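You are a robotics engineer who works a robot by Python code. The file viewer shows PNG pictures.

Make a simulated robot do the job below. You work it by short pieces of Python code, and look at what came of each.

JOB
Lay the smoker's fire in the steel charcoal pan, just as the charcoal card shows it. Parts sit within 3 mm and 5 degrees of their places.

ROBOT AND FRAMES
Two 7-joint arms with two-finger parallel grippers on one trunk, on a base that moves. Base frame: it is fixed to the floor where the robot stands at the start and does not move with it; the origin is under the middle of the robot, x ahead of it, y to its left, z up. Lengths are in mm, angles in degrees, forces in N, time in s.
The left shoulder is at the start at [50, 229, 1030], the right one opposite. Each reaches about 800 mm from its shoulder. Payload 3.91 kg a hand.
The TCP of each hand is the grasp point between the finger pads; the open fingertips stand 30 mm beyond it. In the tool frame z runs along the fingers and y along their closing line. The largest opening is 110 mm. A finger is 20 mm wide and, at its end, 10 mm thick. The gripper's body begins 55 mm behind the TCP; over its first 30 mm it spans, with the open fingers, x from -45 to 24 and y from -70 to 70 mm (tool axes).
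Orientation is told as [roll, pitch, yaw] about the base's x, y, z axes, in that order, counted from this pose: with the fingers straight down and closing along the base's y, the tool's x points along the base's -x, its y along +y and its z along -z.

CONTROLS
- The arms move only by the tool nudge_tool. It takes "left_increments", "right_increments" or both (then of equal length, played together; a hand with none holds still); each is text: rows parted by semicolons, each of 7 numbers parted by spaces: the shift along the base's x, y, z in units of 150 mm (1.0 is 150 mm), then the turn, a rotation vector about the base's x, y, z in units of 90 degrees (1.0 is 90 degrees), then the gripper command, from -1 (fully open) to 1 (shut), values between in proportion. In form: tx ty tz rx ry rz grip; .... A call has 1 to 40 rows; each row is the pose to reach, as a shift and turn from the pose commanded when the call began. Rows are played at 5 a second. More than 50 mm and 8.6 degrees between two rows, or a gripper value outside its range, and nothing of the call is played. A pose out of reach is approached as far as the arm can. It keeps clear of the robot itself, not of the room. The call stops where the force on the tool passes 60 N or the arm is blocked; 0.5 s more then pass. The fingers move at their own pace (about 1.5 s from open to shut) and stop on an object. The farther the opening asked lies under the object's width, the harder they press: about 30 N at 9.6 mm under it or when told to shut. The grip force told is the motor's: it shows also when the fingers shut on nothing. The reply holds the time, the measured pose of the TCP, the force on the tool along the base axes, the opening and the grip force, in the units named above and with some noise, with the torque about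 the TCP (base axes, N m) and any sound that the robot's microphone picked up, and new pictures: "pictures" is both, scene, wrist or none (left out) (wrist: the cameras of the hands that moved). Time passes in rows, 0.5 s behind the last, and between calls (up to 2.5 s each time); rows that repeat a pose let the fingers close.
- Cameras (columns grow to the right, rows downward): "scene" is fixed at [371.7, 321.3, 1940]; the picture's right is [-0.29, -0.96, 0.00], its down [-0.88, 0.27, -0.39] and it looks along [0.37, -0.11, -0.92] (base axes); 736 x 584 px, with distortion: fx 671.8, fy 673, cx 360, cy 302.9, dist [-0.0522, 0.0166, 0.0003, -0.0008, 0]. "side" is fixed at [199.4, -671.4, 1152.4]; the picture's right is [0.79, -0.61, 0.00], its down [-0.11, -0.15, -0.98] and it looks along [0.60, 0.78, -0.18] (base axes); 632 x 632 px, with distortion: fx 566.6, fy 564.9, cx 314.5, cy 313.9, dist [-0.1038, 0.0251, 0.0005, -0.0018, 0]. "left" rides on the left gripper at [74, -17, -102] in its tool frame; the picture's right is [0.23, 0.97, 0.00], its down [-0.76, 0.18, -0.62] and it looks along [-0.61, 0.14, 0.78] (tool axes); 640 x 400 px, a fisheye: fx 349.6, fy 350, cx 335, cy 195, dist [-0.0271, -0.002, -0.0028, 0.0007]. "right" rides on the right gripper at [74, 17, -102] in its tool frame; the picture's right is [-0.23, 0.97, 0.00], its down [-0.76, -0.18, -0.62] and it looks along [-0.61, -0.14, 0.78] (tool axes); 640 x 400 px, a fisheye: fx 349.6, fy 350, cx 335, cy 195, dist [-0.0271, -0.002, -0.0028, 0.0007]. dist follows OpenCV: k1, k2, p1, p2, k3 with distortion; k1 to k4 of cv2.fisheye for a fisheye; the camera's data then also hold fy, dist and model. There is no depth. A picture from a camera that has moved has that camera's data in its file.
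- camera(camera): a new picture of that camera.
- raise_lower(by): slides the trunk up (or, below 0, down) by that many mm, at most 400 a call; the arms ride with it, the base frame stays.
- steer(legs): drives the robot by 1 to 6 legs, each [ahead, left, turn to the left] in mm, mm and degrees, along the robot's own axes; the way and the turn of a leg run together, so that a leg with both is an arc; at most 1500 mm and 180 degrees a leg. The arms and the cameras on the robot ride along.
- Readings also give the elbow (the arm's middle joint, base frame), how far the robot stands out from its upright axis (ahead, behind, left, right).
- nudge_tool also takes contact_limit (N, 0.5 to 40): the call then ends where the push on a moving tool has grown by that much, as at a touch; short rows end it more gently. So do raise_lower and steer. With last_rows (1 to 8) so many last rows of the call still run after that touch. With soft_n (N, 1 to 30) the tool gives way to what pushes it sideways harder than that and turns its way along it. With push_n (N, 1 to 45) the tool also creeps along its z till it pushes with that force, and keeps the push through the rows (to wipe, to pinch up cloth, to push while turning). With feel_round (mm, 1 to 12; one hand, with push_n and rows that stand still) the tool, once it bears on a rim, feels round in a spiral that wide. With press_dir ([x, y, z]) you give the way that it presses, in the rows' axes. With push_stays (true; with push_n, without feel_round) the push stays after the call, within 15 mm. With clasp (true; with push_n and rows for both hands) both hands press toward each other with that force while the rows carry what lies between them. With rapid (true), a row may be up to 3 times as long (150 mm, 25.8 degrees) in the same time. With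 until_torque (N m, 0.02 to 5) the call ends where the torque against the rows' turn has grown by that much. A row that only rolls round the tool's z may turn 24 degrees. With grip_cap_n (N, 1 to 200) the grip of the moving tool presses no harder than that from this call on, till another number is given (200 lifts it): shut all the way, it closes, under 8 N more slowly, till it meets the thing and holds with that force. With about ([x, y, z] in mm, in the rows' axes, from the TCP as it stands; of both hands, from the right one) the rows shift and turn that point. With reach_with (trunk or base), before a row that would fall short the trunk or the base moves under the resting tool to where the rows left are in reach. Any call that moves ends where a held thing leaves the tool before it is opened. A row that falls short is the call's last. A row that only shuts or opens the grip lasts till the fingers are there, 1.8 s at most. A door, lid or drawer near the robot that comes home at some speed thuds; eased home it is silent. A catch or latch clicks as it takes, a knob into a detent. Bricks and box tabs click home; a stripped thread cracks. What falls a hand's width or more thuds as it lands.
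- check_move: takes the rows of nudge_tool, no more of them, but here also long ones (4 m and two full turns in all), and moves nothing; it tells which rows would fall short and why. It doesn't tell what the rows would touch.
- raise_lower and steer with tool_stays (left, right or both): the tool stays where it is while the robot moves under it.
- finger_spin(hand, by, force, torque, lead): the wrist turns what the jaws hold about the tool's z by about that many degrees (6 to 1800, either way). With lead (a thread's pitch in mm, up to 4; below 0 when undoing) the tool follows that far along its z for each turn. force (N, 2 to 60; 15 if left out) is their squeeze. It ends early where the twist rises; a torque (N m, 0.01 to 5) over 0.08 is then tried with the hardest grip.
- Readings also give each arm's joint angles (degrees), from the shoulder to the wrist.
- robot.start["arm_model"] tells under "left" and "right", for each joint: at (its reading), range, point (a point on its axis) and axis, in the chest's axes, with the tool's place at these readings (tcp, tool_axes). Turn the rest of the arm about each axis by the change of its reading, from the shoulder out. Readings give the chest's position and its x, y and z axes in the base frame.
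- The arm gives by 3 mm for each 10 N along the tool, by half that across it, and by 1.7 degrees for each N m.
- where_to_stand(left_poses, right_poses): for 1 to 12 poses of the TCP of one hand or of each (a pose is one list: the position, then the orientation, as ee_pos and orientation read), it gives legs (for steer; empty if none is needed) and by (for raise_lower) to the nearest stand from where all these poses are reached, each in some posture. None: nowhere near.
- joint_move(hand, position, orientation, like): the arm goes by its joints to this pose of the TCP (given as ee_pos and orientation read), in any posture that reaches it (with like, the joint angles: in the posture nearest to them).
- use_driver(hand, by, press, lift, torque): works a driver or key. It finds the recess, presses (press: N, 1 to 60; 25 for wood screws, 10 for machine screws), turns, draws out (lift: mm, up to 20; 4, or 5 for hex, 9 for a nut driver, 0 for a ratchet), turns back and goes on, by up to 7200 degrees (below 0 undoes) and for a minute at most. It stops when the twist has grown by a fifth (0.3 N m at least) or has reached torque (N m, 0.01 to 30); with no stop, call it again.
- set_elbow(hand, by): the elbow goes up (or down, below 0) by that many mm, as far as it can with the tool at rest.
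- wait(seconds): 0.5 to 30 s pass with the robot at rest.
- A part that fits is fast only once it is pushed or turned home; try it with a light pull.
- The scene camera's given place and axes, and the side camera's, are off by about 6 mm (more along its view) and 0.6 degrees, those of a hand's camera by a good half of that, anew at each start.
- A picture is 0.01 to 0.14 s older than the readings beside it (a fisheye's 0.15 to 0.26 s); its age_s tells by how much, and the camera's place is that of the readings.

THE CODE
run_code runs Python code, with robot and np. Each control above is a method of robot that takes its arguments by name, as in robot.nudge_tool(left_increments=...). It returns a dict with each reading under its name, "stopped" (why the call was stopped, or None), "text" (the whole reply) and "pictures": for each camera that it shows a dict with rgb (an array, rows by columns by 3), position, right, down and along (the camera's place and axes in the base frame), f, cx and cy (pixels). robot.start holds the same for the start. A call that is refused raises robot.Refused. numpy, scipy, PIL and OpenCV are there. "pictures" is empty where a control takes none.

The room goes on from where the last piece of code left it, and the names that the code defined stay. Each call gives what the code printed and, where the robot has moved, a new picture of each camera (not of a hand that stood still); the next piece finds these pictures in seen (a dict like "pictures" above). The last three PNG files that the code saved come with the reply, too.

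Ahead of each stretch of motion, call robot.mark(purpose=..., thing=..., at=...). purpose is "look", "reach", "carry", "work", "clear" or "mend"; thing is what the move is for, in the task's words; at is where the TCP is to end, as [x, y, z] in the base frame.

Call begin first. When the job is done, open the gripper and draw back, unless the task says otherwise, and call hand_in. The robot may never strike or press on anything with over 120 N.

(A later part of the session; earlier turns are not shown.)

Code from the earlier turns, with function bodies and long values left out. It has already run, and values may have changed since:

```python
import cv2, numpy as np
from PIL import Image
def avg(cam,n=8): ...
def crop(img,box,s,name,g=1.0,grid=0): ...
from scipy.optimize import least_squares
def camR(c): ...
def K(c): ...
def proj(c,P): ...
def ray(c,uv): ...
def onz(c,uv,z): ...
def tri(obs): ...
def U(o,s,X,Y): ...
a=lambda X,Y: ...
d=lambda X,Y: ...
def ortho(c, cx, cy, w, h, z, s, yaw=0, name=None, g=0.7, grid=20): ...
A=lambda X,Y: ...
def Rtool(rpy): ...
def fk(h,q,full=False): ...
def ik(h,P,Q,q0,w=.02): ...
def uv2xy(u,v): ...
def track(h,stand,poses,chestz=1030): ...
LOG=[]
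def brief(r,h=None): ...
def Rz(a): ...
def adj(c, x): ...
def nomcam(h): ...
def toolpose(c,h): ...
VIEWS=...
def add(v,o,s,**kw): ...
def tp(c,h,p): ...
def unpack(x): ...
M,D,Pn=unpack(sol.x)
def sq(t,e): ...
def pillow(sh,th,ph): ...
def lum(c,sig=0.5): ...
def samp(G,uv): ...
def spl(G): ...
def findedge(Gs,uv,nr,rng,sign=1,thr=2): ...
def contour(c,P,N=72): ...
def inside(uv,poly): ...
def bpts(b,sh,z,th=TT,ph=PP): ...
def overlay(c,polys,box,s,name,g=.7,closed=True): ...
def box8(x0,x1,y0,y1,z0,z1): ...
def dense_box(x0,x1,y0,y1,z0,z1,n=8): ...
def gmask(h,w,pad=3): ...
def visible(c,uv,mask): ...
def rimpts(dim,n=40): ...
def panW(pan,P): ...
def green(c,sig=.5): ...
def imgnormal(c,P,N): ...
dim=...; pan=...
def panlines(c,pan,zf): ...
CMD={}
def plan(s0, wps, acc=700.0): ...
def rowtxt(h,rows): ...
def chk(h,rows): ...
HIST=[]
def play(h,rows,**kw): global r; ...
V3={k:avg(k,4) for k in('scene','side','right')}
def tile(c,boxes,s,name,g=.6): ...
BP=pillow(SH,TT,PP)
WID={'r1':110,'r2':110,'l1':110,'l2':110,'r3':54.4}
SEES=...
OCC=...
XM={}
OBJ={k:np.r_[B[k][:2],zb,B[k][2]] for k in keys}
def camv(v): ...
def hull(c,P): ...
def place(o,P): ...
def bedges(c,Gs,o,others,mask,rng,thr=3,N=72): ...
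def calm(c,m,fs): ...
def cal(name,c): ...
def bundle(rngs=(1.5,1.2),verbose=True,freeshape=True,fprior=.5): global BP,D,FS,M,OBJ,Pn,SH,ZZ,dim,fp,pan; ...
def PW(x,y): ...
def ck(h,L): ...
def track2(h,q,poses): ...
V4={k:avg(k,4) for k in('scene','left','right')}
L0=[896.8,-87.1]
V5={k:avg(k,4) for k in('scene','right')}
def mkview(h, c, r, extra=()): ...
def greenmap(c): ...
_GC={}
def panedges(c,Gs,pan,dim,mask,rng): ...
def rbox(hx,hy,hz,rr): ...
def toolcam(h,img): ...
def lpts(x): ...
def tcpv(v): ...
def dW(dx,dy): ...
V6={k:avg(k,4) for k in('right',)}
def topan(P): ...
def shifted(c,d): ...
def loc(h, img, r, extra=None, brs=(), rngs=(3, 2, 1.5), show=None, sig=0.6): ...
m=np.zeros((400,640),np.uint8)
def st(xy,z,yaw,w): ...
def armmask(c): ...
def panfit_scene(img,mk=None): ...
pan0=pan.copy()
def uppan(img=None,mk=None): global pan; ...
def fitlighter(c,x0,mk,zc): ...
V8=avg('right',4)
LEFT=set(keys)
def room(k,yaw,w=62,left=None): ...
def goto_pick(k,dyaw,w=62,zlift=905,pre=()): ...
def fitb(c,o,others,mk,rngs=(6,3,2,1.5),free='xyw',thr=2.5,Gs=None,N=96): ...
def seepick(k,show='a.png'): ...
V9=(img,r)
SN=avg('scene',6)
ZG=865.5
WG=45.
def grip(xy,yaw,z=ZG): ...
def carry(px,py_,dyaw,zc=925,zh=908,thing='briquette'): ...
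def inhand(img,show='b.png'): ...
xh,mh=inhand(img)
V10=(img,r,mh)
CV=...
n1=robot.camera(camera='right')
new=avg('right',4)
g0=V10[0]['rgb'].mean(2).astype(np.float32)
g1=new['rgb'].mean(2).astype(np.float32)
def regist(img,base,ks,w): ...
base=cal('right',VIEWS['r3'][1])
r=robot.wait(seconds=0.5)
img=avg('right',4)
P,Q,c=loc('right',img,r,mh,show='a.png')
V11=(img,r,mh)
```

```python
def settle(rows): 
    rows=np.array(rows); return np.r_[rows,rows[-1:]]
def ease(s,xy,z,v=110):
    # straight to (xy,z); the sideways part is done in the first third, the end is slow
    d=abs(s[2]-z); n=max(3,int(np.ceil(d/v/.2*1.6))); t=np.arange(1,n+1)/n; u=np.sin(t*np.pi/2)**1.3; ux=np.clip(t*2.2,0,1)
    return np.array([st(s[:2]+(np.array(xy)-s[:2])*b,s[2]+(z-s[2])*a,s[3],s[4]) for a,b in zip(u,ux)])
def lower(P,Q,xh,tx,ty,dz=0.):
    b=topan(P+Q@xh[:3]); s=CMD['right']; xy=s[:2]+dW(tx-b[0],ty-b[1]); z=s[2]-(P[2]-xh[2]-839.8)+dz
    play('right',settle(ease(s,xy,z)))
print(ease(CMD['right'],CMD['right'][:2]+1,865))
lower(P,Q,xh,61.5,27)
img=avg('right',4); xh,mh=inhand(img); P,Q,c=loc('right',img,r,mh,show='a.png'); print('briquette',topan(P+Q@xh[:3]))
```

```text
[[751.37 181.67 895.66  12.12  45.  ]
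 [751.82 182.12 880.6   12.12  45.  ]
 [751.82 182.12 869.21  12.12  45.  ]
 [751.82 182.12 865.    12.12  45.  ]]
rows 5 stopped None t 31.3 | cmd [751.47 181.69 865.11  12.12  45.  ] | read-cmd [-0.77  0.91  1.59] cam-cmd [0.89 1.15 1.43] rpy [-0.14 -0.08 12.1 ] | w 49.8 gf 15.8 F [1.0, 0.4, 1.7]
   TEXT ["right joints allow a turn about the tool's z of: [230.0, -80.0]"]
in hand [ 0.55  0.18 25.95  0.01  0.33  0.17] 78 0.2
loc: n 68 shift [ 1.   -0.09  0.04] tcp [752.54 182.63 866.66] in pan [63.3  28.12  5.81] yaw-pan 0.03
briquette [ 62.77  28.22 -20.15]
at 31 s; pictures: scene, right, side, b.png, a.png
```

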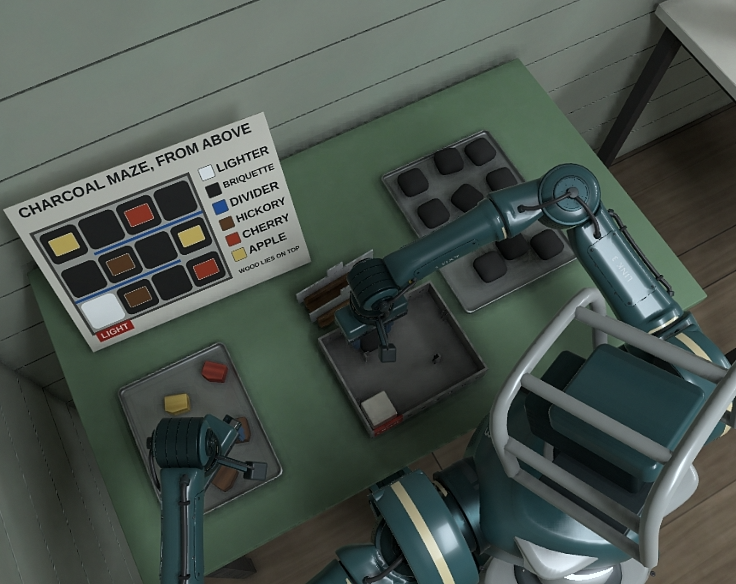

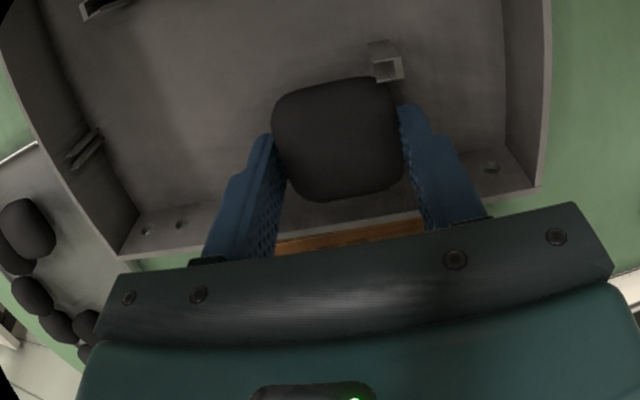

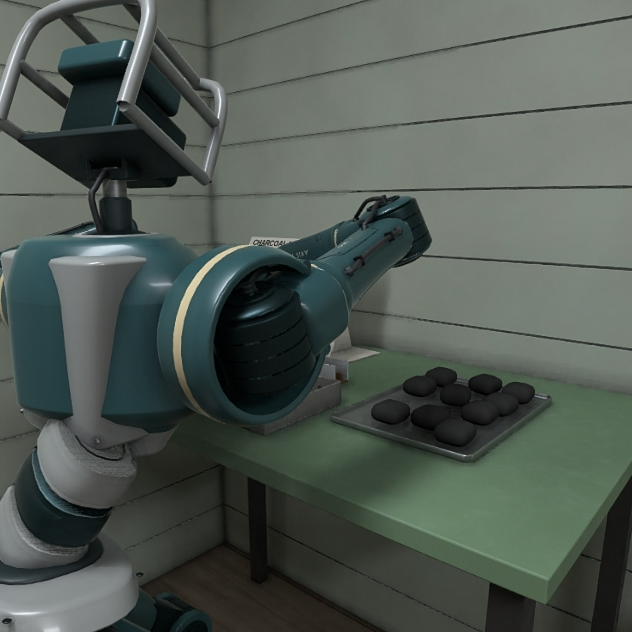

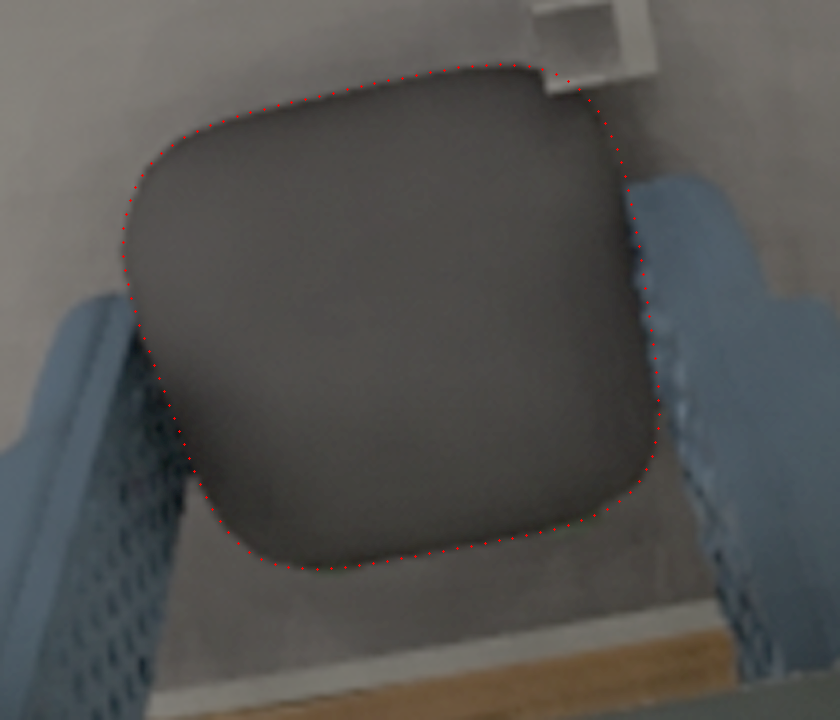

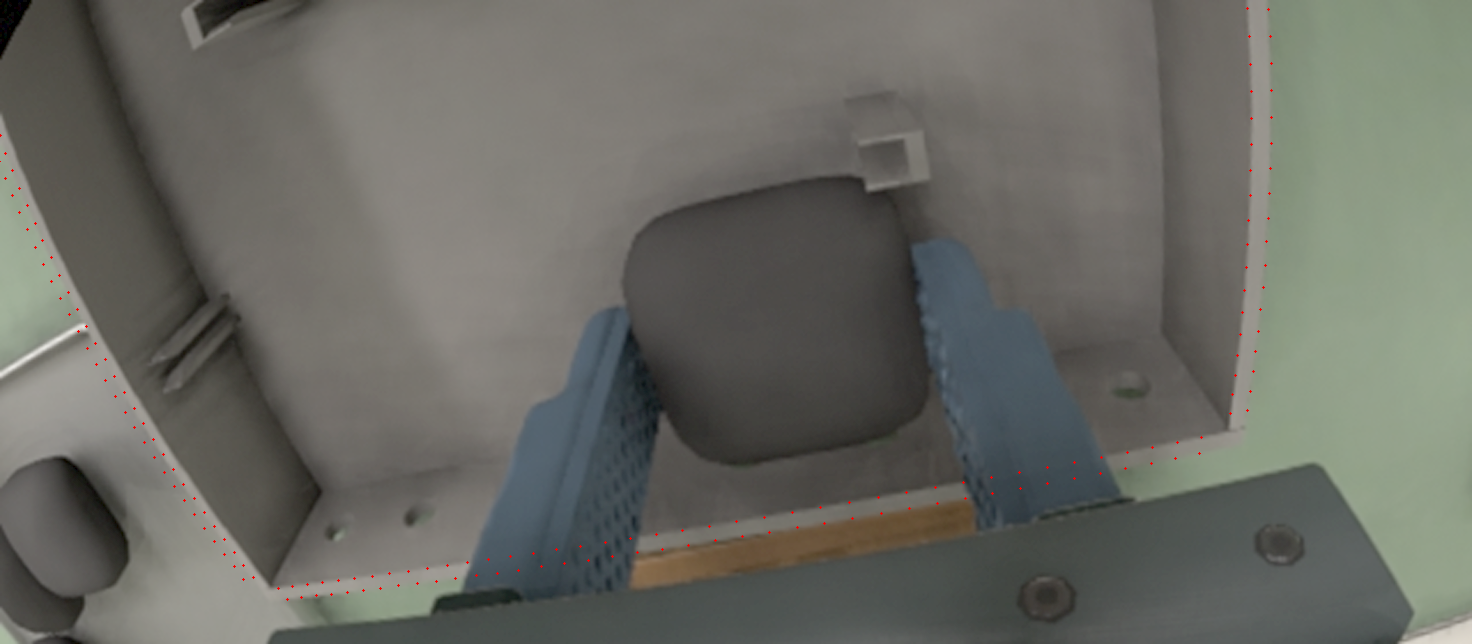

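```python
V12=(img,r,mh)
def panedges(c,Gs,pan,dim,mask,rng,wide=4.):
    key=id(c['rgb'])
    if key not in _GC: _GC[key]=(c['rgb'],greenmap(c))
    Gg=_GC[key][1]; P,N=rimpts(dim); Nw=N@Rz(pan[3]).T; Pw=panW(pan,P); offs=np.zeros(len(P)); good=np.ones(len(P),bool)
    use=np.sum((c['position']-(Pw+2*Nw))*Nw,1)<0; vis=visible(c,proj(c,Pw+2*Nw),mask)&visible(c,proj(c,Pw-2*Nw),mask)&~((P[:,0]<-80)&(P[:,1]>48))
    if c['model']=='fisheye':
        ts=np.arange(-wide,wide+.01,.1); _,nr=imgnormal(c,Pw,Nw)
        for w in range(4):
            i=np.arange(40*w,40*w+40); i=i[vis[i]]
            if len(i)<3: good[40*w:40*w+40]=False; continue
            def gr(G,o):
                p=proj(c,(Pw[i][:,None]+Nw[i][:,None]*(ts[None,:,None]+o)).reshape(-1,3)).reshape(len(i),-1,2); n=nr[i][:,None]*.7
                return samp(G,p+n)-samp(G,p-n)
            sc=np.clip(gr(Gs,-2),-25,25).mean(0)+(np.clip(gr(Gg,2),-25,25).mean(0)*.6 if use[i[0]] else -np.clip(gr(Gs,2),-25,25).mean(0))
            offs[40*w:40*w+40]=ts[sc.argmax()]
        rng=1.5
    out=[]
    for off,sign in((2,-1),(-2,1)):
        p,nr=imgnormal(c,Pw+Nw*(off+offs[:,None]),Nw); e,ok,g=findedge(Gs,p,nr,rng,sign,2.5)
        if off>0:
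            e2,ok2,g2=findedge(Gg,p,nr,rng,1,6); e[use]=e2[use]; ok[use]=ok2[use]
        ok&=vis&good; out.append((off,np.where(ok)[0],e[ok],nr[ok]))
    return out
pan1=pan.copy()
# views taken after the pan slid are moved into the pan's first frame
def back(c,pnow):
    Rr=Rz(pan0[3]-pnow[3]); d=dict(c); d['position']=Rr@(c['position']-pnow[:3])+pan0[:3]; d['right'],d['down'],d['along']=camR(c)@Rr.T; return d
def addview(v,img,rr,mk,pnow,extra=()):
    VIEWS[v]=('right',back(mkview('right',img,rr,extra),pnow)); D[v]=np.zeros(6); WID[v]=rr['right_grip_width']; SEES[v]=['pan']
    if mk is not None: XM[v]=mk
R8=[x for x in LOG if abs(x['time_s']-22.8)<.05][0]
addview('r6',V6['right'],V6['r'],m,pan0); addview('r8',V8,R8,m,pan1); addview('r11',*V11,pan1,[toolpose(V10[0],'right')[0],V10[1]['right_ee_pos']]); addview('r12',*V12,pan1)
pan=pan0.copy(); bundle(rngs=(1.5,1.5,1.5),fprior=.3)
pan0n=pan.copy()
ims=[overlay(camv(v),panlines(camv(v),pan,-37)[:2],(0,0,640,280),2.3,None,g=.55) for v in('r12','r8')]
Image.fromarray(np.vstack(ims)).save('a.png'); print({v:D[v] for v in D})
```

```text
{'scene': array([-0.51, -1.21, -3.49,  0.13,  0.31,  0.11]), 'side': array([-0.56,  0.39,  1.31,  0.26, -0.05,  0.16]), 'left': array([ 0.93,  4.2 , -1.82, -0.14,  0.07,  0.07]), 'right': array([-1.7 ,  3.06,  1.41,  0.31, -0.11, -0.08])}
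{'r1': array([ 0.28, -0.19, -0.2 ]), 'l1': array([-0.14,  0.27,  0.03]), 'r2': array([ 0.06, -0.01, -0.15]), 'l2': array([ 0.29,  0.06, -0.09]), 'r3': array([0.2 , 0.04, 0.44]), 'r5': array([-0.17, -0.01,  0.34]), 'r6': array([-0.07,  0.25, -0.06]), 'r8': array([ 0.61, -0.85,  0.16]), 'r11': array([-0.35, -0.51,  0.62]), 'r12': array([-0.85,  0.86, -1.09])}
pan [697.11 140.9  860.72  12.47] [ 92.09 111.14] finger [0.85 9.46] z [838.9  840.72] shape [25.9  16.7   4.6   2.48] f% [-0.03  0.   -0.17 -0.19] bias [ 0.02  0.08  0.   -0.07]
{'sc': (494, 0.2), 'scP': (283, 0.17), 'scp': (48, 0.43), 'scx': (6, 0.68), 'sd': (237, 0.19), 'sdp': (34, 0.3), 'sdx': (8, 0.2), 'r1': (372, 0.27), 'r1P': (183, 0.21), 'r1p': (20, 0.29), 'l1P': (165, 0.17), 'l1p': (30, 0.38), 'r2': (507, 0.28), 'r2P': (72, 0.48), 'r2p': (28, 0.42), 'l2P': (122, 0.28), 'l2p': (26, 0.35), 'r3': (166, 0.29), 'r5P': (100, 0.21), 'r5p': (4, 0.5), 'r6P': (83, 0.18), 'r8P': (92, 0.18), 'r11P': (106, 0.31), 'r12P': (87, 0.19), 'left': (8, 0.27), 'right': (14, 0.55), 'prior': (108, 0.35)}
{'r1': array([ 0.28, -0.19, -0.2 ,  0.01,  0.02, -0.  ]), 'l1': array([-0.14,  0.27,  0.03, -0.01,  0.02, -0.02]), 'r2': array([ 0.06, -0.01, -0.15, -0.02, -0.02,  0.02]), 'l2': array([ 0.29,  0.06, -0.09, -0.  , -0.01,  0.02]), 'r3': array([ 0.2 ,  0.04,  0.44,  0.  ,  0.02, -0.04]), 'r5': array([-0.17, -0.01,  0.34,  0.  ,  0.  , -0.  ]), 'r6': array([-0.07,  0.25, -0.06, -0.01, -0.01, -0.02]), 'r8': array([ 0.61, -0.85,  0.16,  0.04,  0.04,  0.03]), 'r11': array([-0.35, -0.51,  0.62,  0.02, -0.01,  0.04]), 'r12': array([-0.85,  0.86, -1.09, -0.01, -0.06, -0.05])}
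at 31 s; pictures: a.png
```

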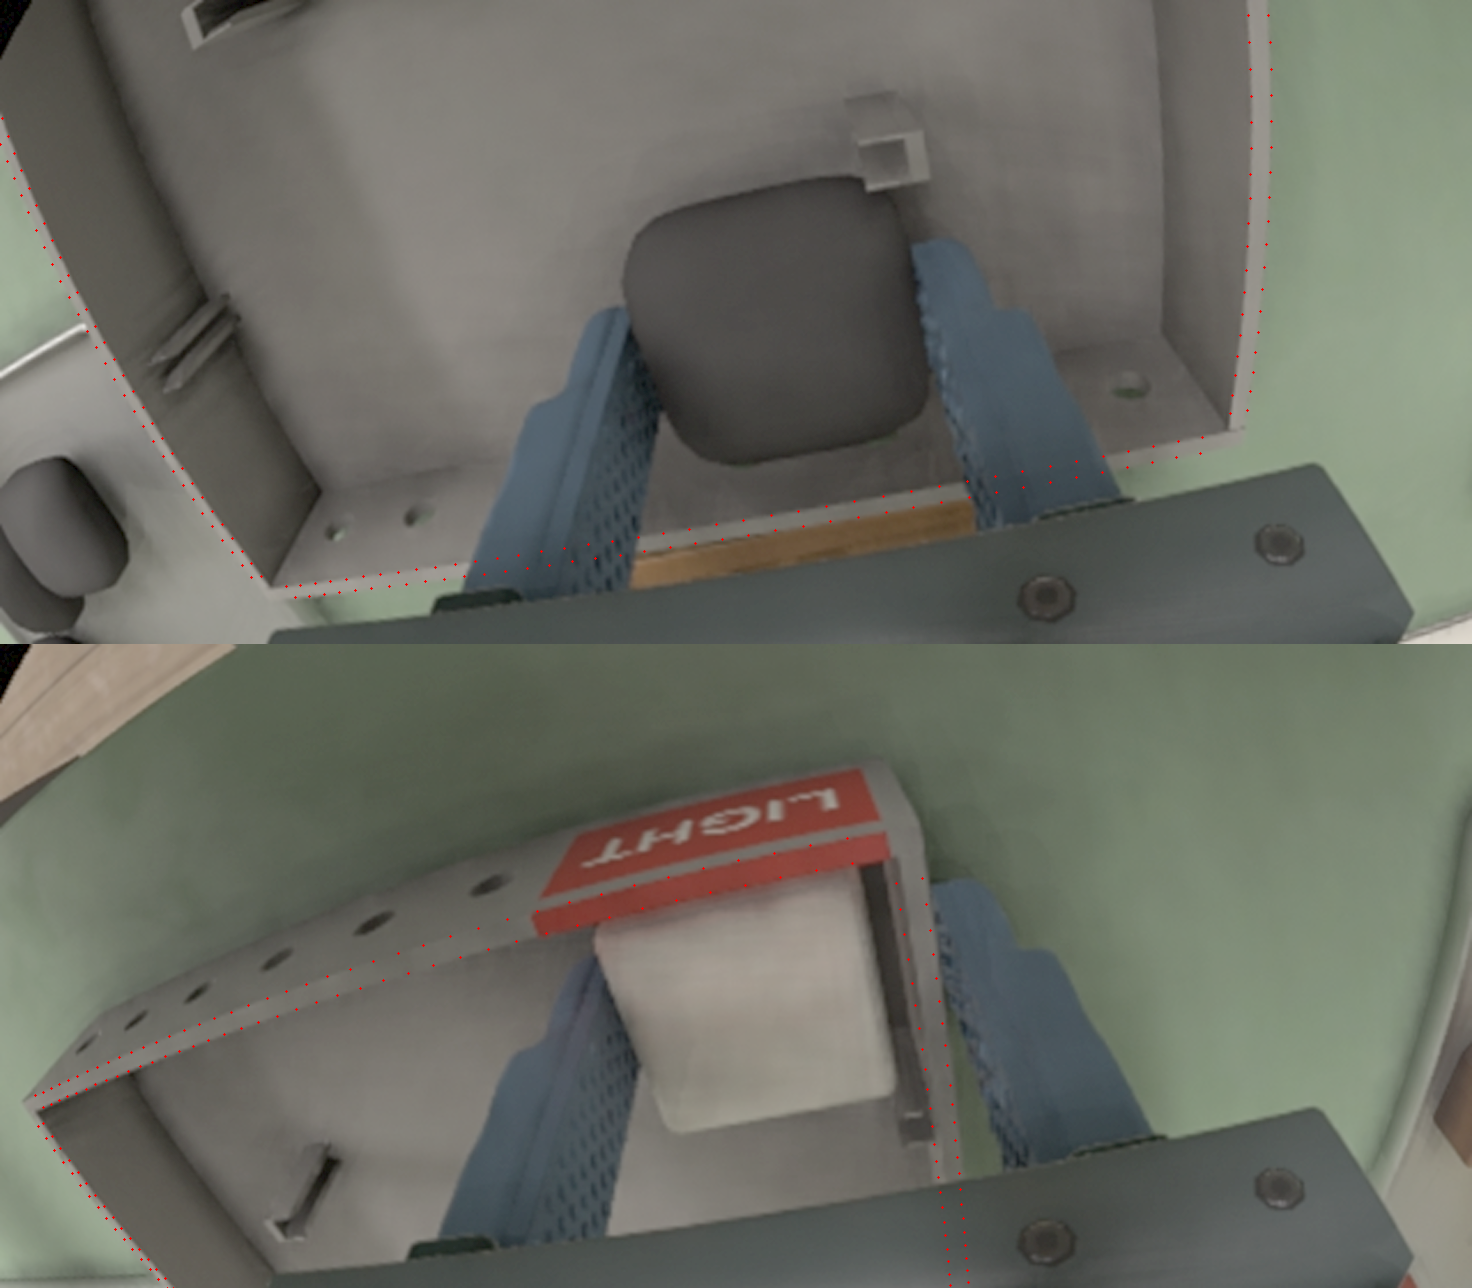

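```python
def wallres(v):
    c=camv(v); Gs=spl(lum(c)); mk=gmask('right',WID[v])|XM.get(v,0); PR,NR=rimpts(dim); out={}
    for off,i,e,nr in panedges(c,Gs,pan,dim,mk,1.5):
        rs=np.sum((proj(c,panW(pan,PR[i]+NR[i]*off))-e)*nr,1)
        for w,nm in enumerate('FNLR'):
            k=(i//40==w)
            if k.sum()>2: out[nm+('o' if off>0 else 'i')]=(int(k.sum()),round(float(np.median(rs[k])),1))
    return out
for v in('r5','r6','r8','r11','r12'): print(v,wallres(v))
DZE=0.
def rimpts(dim,n=40):
    hx,hy=dim; t=np.linspace(-.93,.93,n); o=np.ones(n)
    P=np.r_[np.c_[hx*o,hy*t],np.c_[-hx*o,hy*t],np.c_[hx*t,hy*o],np.c_[hx*t,-hy*o]]
    N=np.repeat(np.array([[1,0],[-1,0],[0,1],[0,-1.]]),n,0); return np.c_[P,np.repeat([0,0,DZE,DZE],n)],np.c_[N,np.zeros(4*n)]
crop(V12[0]['rgb'],(60,170,160,280),10,'a.png',.6)
tile(V12[0],[(505,155,565,215),(350,30,410,90)],12,'b.png')
```

```text
r5 {'No': (23, -0.1), 'Lo': (3, -0.4), 'Ro': (18, 0.2), 'Ni': (29, 0.1), 'Li': (4, 0.1), 'Ri': (23, -0.1)}
r6 {'No': (23, -0.1), 'Ro': (15, 0.2), 'Ni': (27, 0.1), 'Ri': (18, -0.0)}
r8 {'No': (25, -0.1), 'Ro': (15, 0.0), 'Ni': (28, 0.1), 'Li': (3, 0.4), 'Ri': (21, -0.1)}
r11 {'Fo': (11, -0.4), 'Lo': (16, 0.2), 'Ro': (19, 0.1), 'Fi': (11, 0.2), 'Li': (16, -0.3), 'Ri': (33, -0.1)}
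r12 {'Fo': (3, -0.4), 'Lo': (18, 0.2), 'Ro': (9, 0.1), 'Fi': (14, 0.0), 'Li': (18, -0.1), 'Ri': (27, 0.0)}
at 31 s; pictures: a.png, b.png
```

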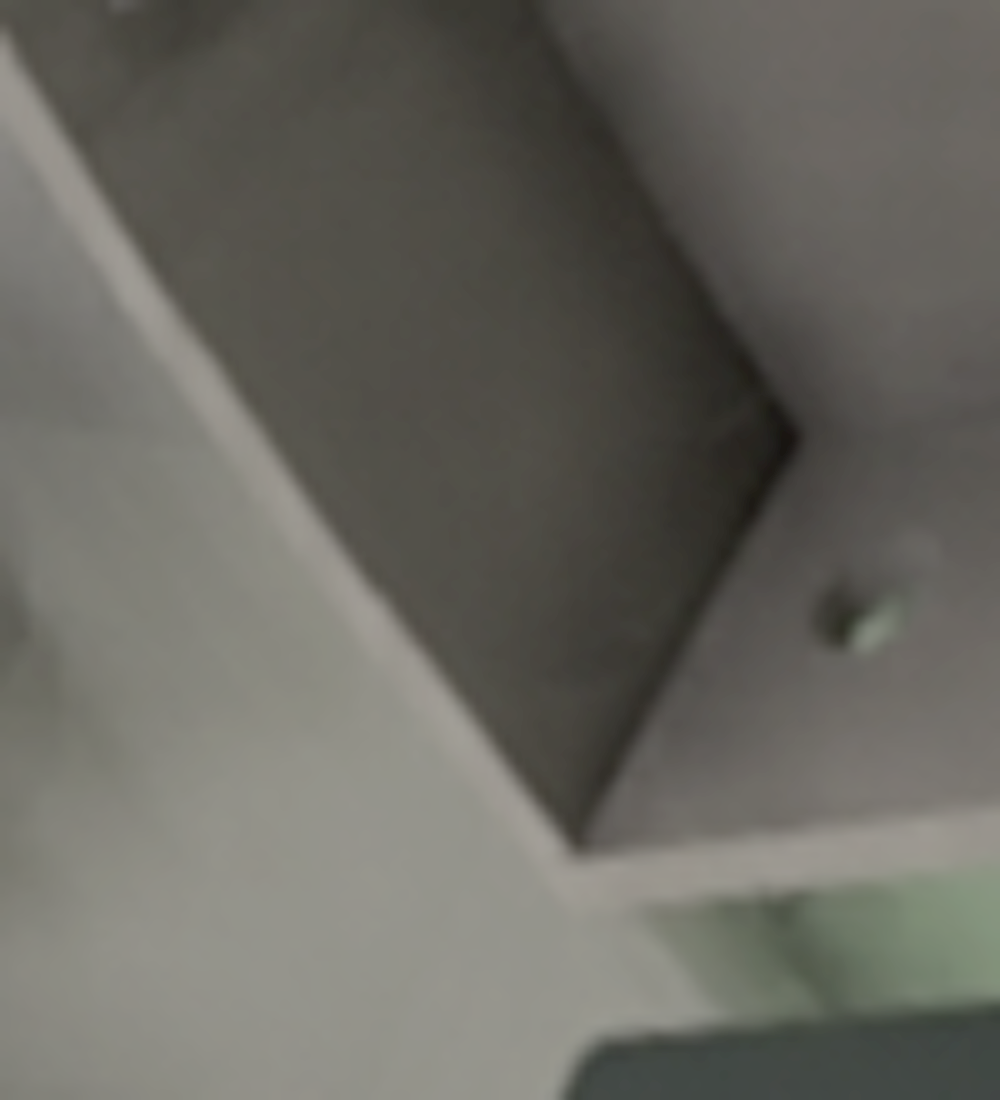

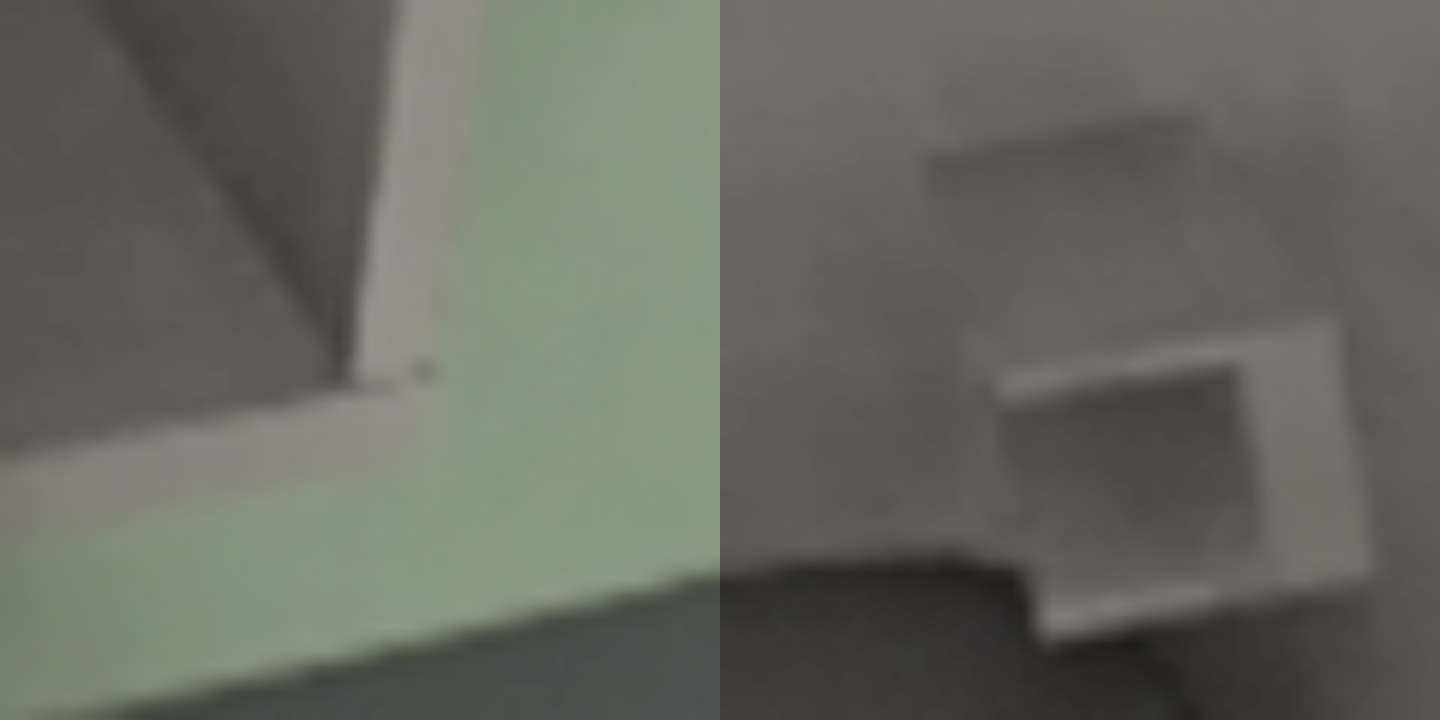

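```python
c=camv('r12'); _=overlay(c,panlines(c,pan,-37),(20,110,160,280),6,'a.png',g=.55)
dpan=pan0n-pan0; pan=pan1+dpan; pan0=pan0n; print(pan, panfit_scene(SN))
img,rr,mh=V12; xh,mh=inhand(img,None); P,Q,c=loc('right',img,rr,mh,sig=.8); print('briquette',topan(P+Q@xh[:3]))
img,rr,mh=V11; xh1,mh=inhand(img,None); P1,Q1,c=loc('right',img,rr,mh,sig=.8); print('briquette',topan(P1+Q1@xh1[:3]))
```

```text
[696.64 142.06 860.72  12.15] (array([696.62, 142.07, 860.72,  12.09]), 270)
in hand [ 0.55  0.17 25.95 -0.01  0.31  0.15] 78 0.19
loc: n 87 shift [-0.09 -1.14  1.5 ] tcp [751.44 181.58 868.12] in pan [61.89 27.1   7.4 ] yaw-pan 0.0
briquette [ 61.36  27.19 -18.55]
in hand [ 0.28 -0.03 26.51 -0.5  -0.54 -0.46] 82 0.23
loc: n 106 shift [-0.04 -0.3  -0.94] tcp [750.68 181.03 909.09] in pan [61.03 26.72 48.37] yaw-pan 0.04
briquette [60.74 26.59 21.86]
at 31 s; pictures: a.png
```

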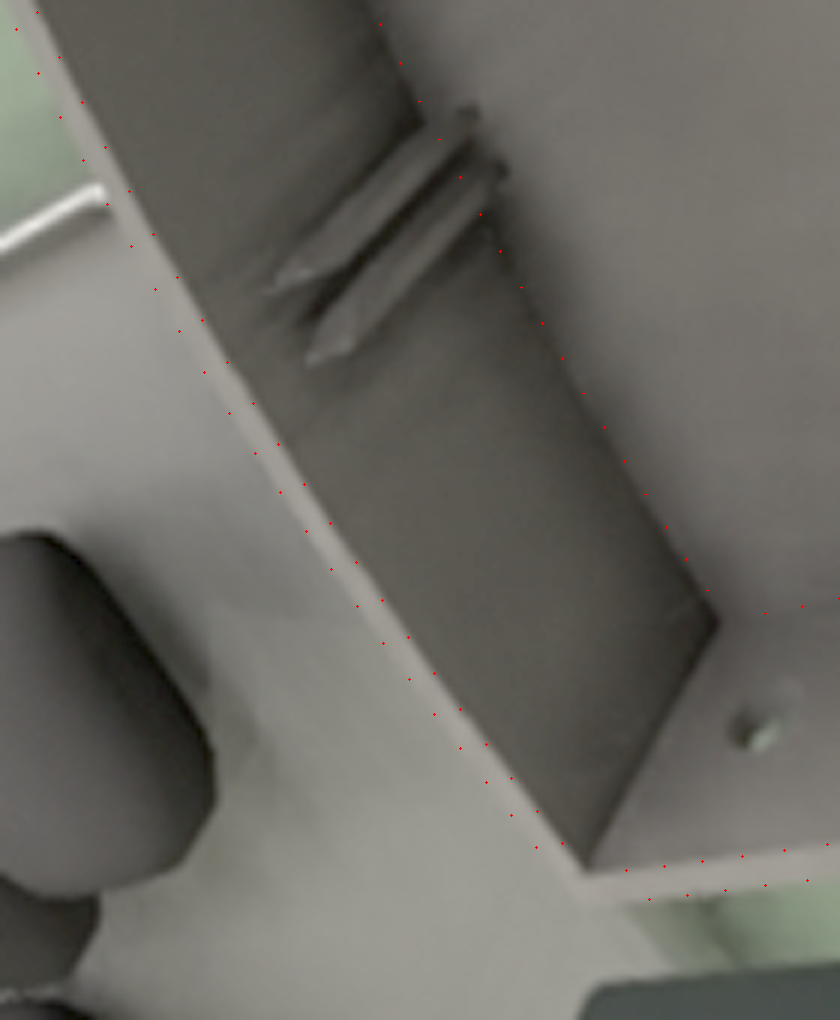

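```python
def plan2(s0,wps,hold=1):
    rows=plan(s0,wps,acc=520.)
    return np.r_[rows,np.repeat(rows[-1:],hold,0)]
def fetch(k,dyaw,pre,w=62,zlift=913):
    o=OBJ[k]; yaw=o[3]+dyaw; pre=np.array(pre).reshape(-1,5); s1=pre[-1] if len(pre) else CMD['right']
    assert room(k,yaw,w)>2,room(k,yaw,w)
    robot.mark(purpose='reach',thing='briquette',at=[o[0],o[1],ZG])
    xy=o[:2]-[.5,.5]
    rows=plan2(s1,[(st(s1,zlift,s1[3],s1[4]),150,10),(st(xy,zlift,yaw,w),235,12),(st(xy,ZG-.3,yaw,w),110,0)],hold=1)
    play('right',np.r_[pre,rows,[st(xy,ZG-.3,yaw,WG)]])
    if not 49<r['right_grip_width']<53: raise RuntimeError('grip width')
    LEFT.discard(k)
def carry(px,py_,dyaw,zc=924,zh=907):
    s=CMD['right']; t=PW(px,py_); yaw=pan[3]+dyaw
    robot.mark(purpose='carry',thing='briquette',at=[t[0],t[1],866])
    rows=plan2(s,[(st(s,zc,s[3],s[4]),150,20),(st(t,zc,yaw,s[4]),230,14),(st(t,zh+2,yaw,s[4]),80,0)],hold=0)
    play('right',np.r_[rows,[st(t,zh,yaw,s[4])]*2])
def look(show=True):
    global img,xh,mh,P,Q,c
    img=avg('right',4); xh,mh=inhand(img,'b.png' if show else None); P,Q,c=loc('right',img,r,mh,sig=.8,show='a.png' if show else None); print('briquette',topan(P+Q@xh[:3]))
def release(w):
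    s=CMD['right'].copy(); s[4]=w; robot.mark(purpose='clear',thing='briquette',at=[s[0],s[1],913]); play('right',[s])
PL={}
def scenecheck(names=None,show='c.png'):
    im=uppan(); c=cal('scene',im); Gs=spl(lum(c)); mk=armmask(c)
    W={k:np.r_[PW(*v[:2]),841.,pan[3]+v[2]] for k,v in PL.items()}; cons={k:contour(c,place(o,BP))[3] for k,o in W.items()}
    PR,NR=rimpts(dim); rim=hull(c,panW(pan,PR-2*NR)); mm=np.ones_like(mk); cv2.fillConvexPoly(mm,(rim*8).round().astype(np.int32),0,shift=3); mk=mk|cv2.dilate(mm,np.ones((3,3),np.uint8))
    out=[]
    for k in (names or PL):
        try:
            o,n,e=fitb(c,W[k],[],mk,(2,1.5,1.2),thr=2,Gs=Gs); b=topan(o[:3]); print(' scene',k,b[:2],'yaw',round(o[3]-pan[3],1),n,round(e,2)); out.append(contour(c,place(o,BP),40)[3])
        except Exception as ex: print(k,ex)
    if show: overlay(c,out,(310,270,500,445),6,show,g=.5)
s=CMD['right'].copy(); s[4]=56
PL['F2']=[61.4,27.2,0]
fetch('g',0,[s])
scenecheck()
carry(61.5,-68.8,0); look()
```

```text
rows 16 stopped None t 35.2 | cmd [ 920.22 -161.    865.2    11.27   45.  ] | read-cmd [ 0.68  1.6  -0.7 ] cam-cmd [ 1.27  2.48 -0.48] rpy [ 0.02  0.13 10.84] | w 50.1 gf 14.6 F [0.2, 0.5, 0.0]
   TEXT ["right joints allow a turn about the tool's z of: [310.0, -30.0]"]
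pan [696.62 142.05 860.72  12.13] change [-0.02 -0.01  0.   -0.02] n 272
 scene F2 [60.96 27.42] yaw -0.0 93 0.1
rows 12 stopped None t 37.7 | cmd [771.2   87.7  907.    12.13  45.  ] | read-cmd [0.6 0.4 0.8] cam-cmd [0.25 1.3  0.79] rpy [-0.07  0.02 11.77] | w 50.0 gf 15.0 F [0.6, 0.1, 0.1]
   TEXT ["right joints allow a turn about the tool's z of: [310.0, -80.0]"]
in hand [-0.01 -0.09 24.63 -1.05 -0.15 -0.8 ] 75 0.3
loc: n 65 shift [ 0.32 -0.72 -0.12] tcp [771.95  87.83 907.68] in pan [ 62.26 -68.83  46.96] yaw-pan -0.29
briquette [ 62.25 -68.93  22.33]
at 38 s; pictures: scene, right, side, c.png, b.png, a.png
```

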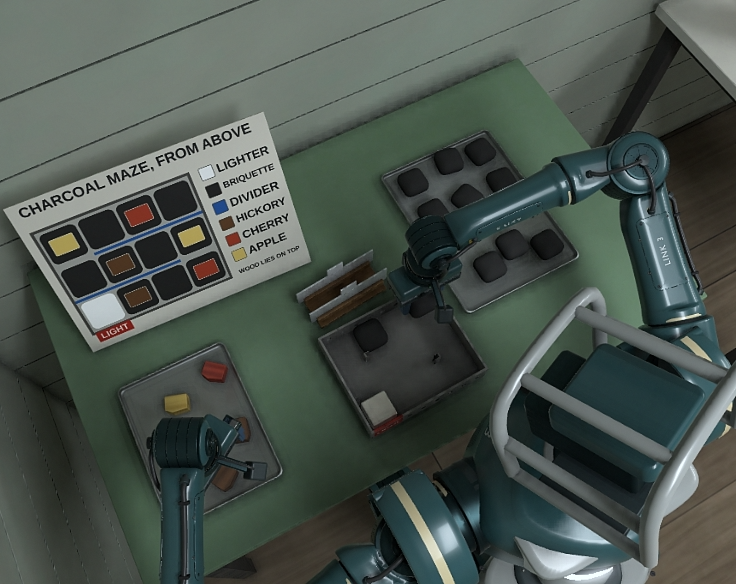

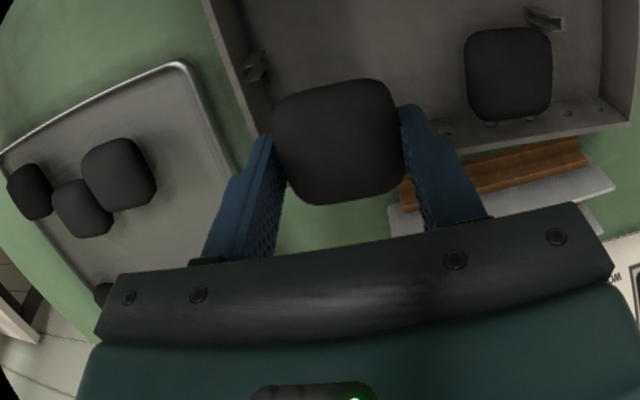

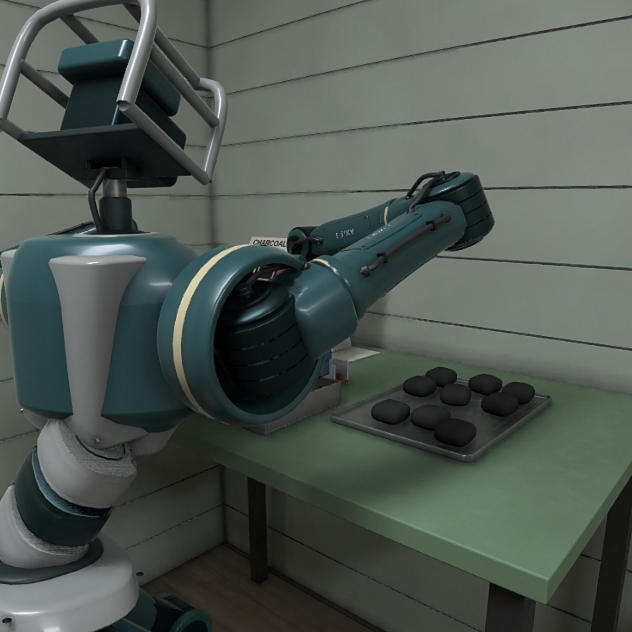

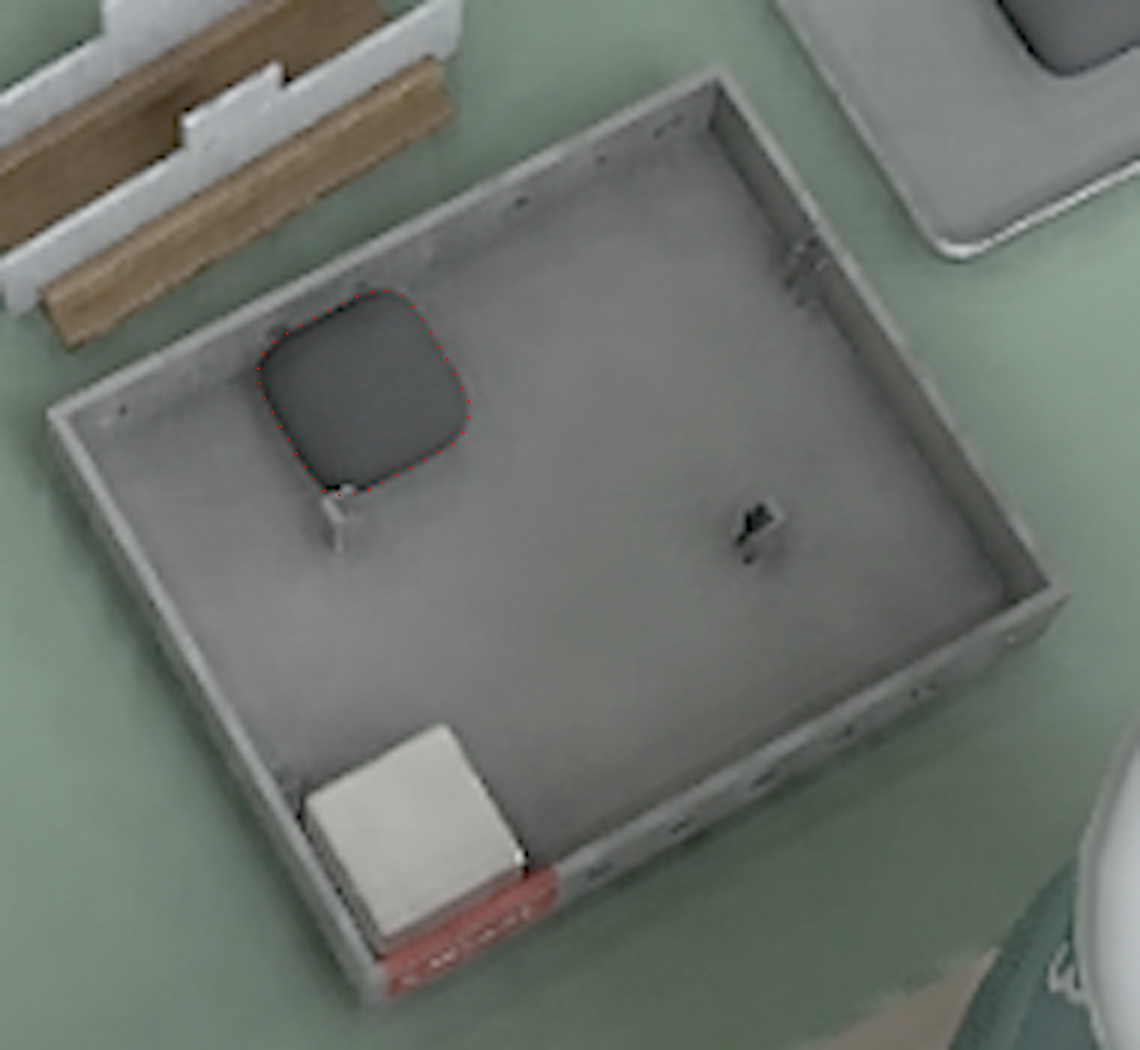

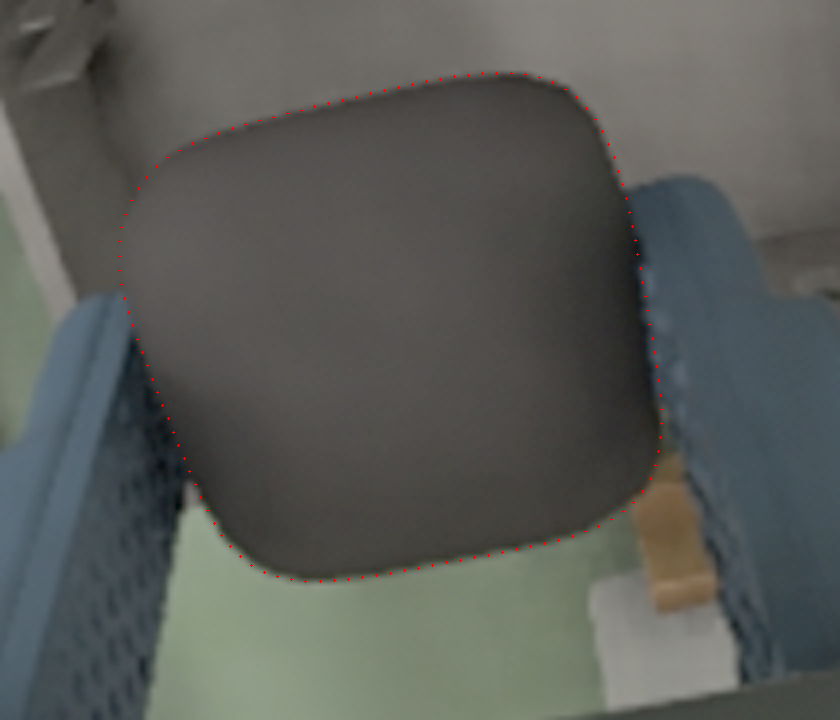

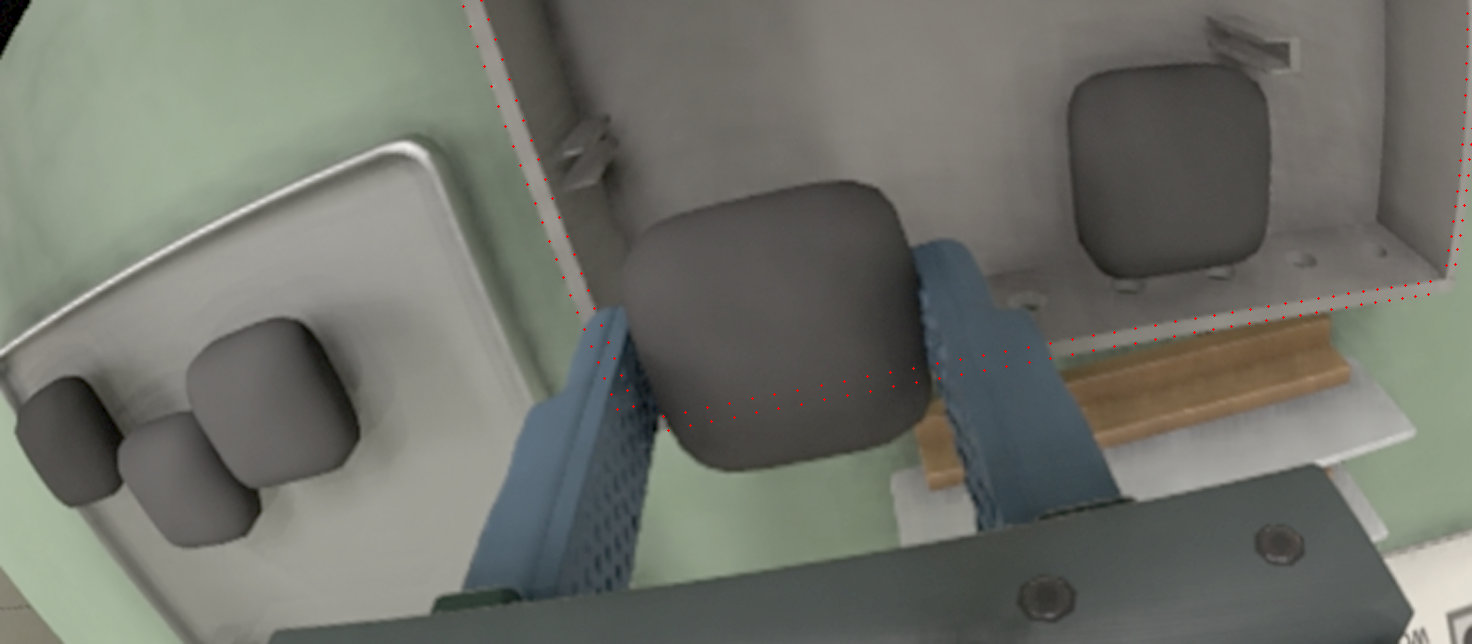

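```python
def lower(tx,ty,dz=0.,tail=()):
    b=topan(P+Q@xh[:3]); s=CMD['right']; xy=s[:2]+dW(tx-b[0],ty-b[1]); z=s[2]-(P[2]-(xh[2]+26)/2-840.5)+dz
    return settle(ease(s,xy,z))
def hop(s,d,wrel=55.,wd=91.):
    # from the set-down pose s: let go, lift over the wall, shift by d (pan axes) while opening, go down again
    xy=s[:2]; x2=xy+dW(*d); y=s[3]
    return np.array([st(xy,s[2],y,wrel),st(xy,884,y,wrel),st(xy,899,y,wrel),st(xy,900,y,wrel),st((xy+x2)/2,900,y,wd),st(x2,899,y,wd),st(x2,885,y,wd),st(x2,871,y,wd),st(x2,865,y,wd),st(x2,864,y,wd),st(x2,864,y,wd)])
def lookb(key,guess,show=True):
    # the hand and one laid briquette, in the pan's axes
    global img,P,Q,c
    img=avg('right',4); c0=cal('right',mkview('right',img,r)); o=np.r_[PW(*guess),841.,pan[3]]
    mb=np.zeros((400,640),np.uint8); cv2.fillConvexPoly(mb,contour(c0,place(o,BP))[3].round().astype(np.int32),1)
    PR,NR=rimpts(dim); P,Q,c=loc('right',img,r,None,sig=.8)
    mk=gmask('right',r['right_grip_width'],1); rim=proj(c,panW(pan,np.r_[PR-2*NR])); mm=np.ones_like(mk); cv2.fillConvexPoly(mm,cv2.convexHull(rim.round().astype(np.int32)),0); mk|=cv2.dilate(mm,np.ones((5,5),np.uint8))
    oth=[contour(c,place(np.r_[PW(*v[:2]),841.,pan[3]+v[2]],BP))[3] for k,v in PL.items() if k!=key and np.hypot(v[0]-guess[0],v[1]-guess[1])<90]
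    o,n,e=fitb(c,o,oth,mk,(6,3,2,1.5),thr=2); b=topan(o[:3]); PL[key]=[b[0],b[1],o[3]-pan[3]]; print('laid',key,np.array(PL[key]),n,round(e,2))
    if show: overlay(c,[contour(c,place(o,BP))[3]]+panlines(c,pan,-36)[:2],(100,0,560,280),3,'a.png',g=.55)
rows=lower(61.5,-68.8); play('right',rows)
robot.mark(purpose='work',thing='briquette',at=[*PW(61.5,-85.5),864])
play('right',hop(CMD['right'],(0,-16.9)))
uppan(); lookb('F4',(61.5,-68.8))
```

```text
rows 5 stopped None t 38.8 | cmd [770.43  87.67 865.14  12.13  45.  ] | read-cmd [ 1.17 -0.27 -0.14] cam-cmd [ 0.81  0.06 -0.48] rpy [-0.2  -0.   11.82] | w 50.0 gf 14.4 F [0.2, 0.0, -0.3]
   TEXT ["right joints allow a turn about the tool's z of: [310.0, -80.0]"]
rows 11 stopped None t 41.4 | cmd [773.98  71.15 864.    12.13  91.  ] | read-cmd [0.62 1.55 0.2 ] cam-cmd [-0.8   3.09 -0.69] rpy [-0.03  0.   12.28] | w 91.2 gf 0.0 F [-0.1, -0.2, -0.1]
   TEXT ["right joints allow a turn about the tool's z of: [300.0, -70.0]"]
pan [696.66 142.06 860.72  12.13] change [0.04 0.01 0.   0.01] n 205
loc: n 52 shift [-0.04 -0.89  0.15] tcp [773.85  72.58 863.91] in pan [ 60.87 -84.15   3.19] yaw-pan 0.16
laid F4 [ 61.3  -69.18   0.15] 96 0.2
at 41 s; pictures: scene, right, side, a.png
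```

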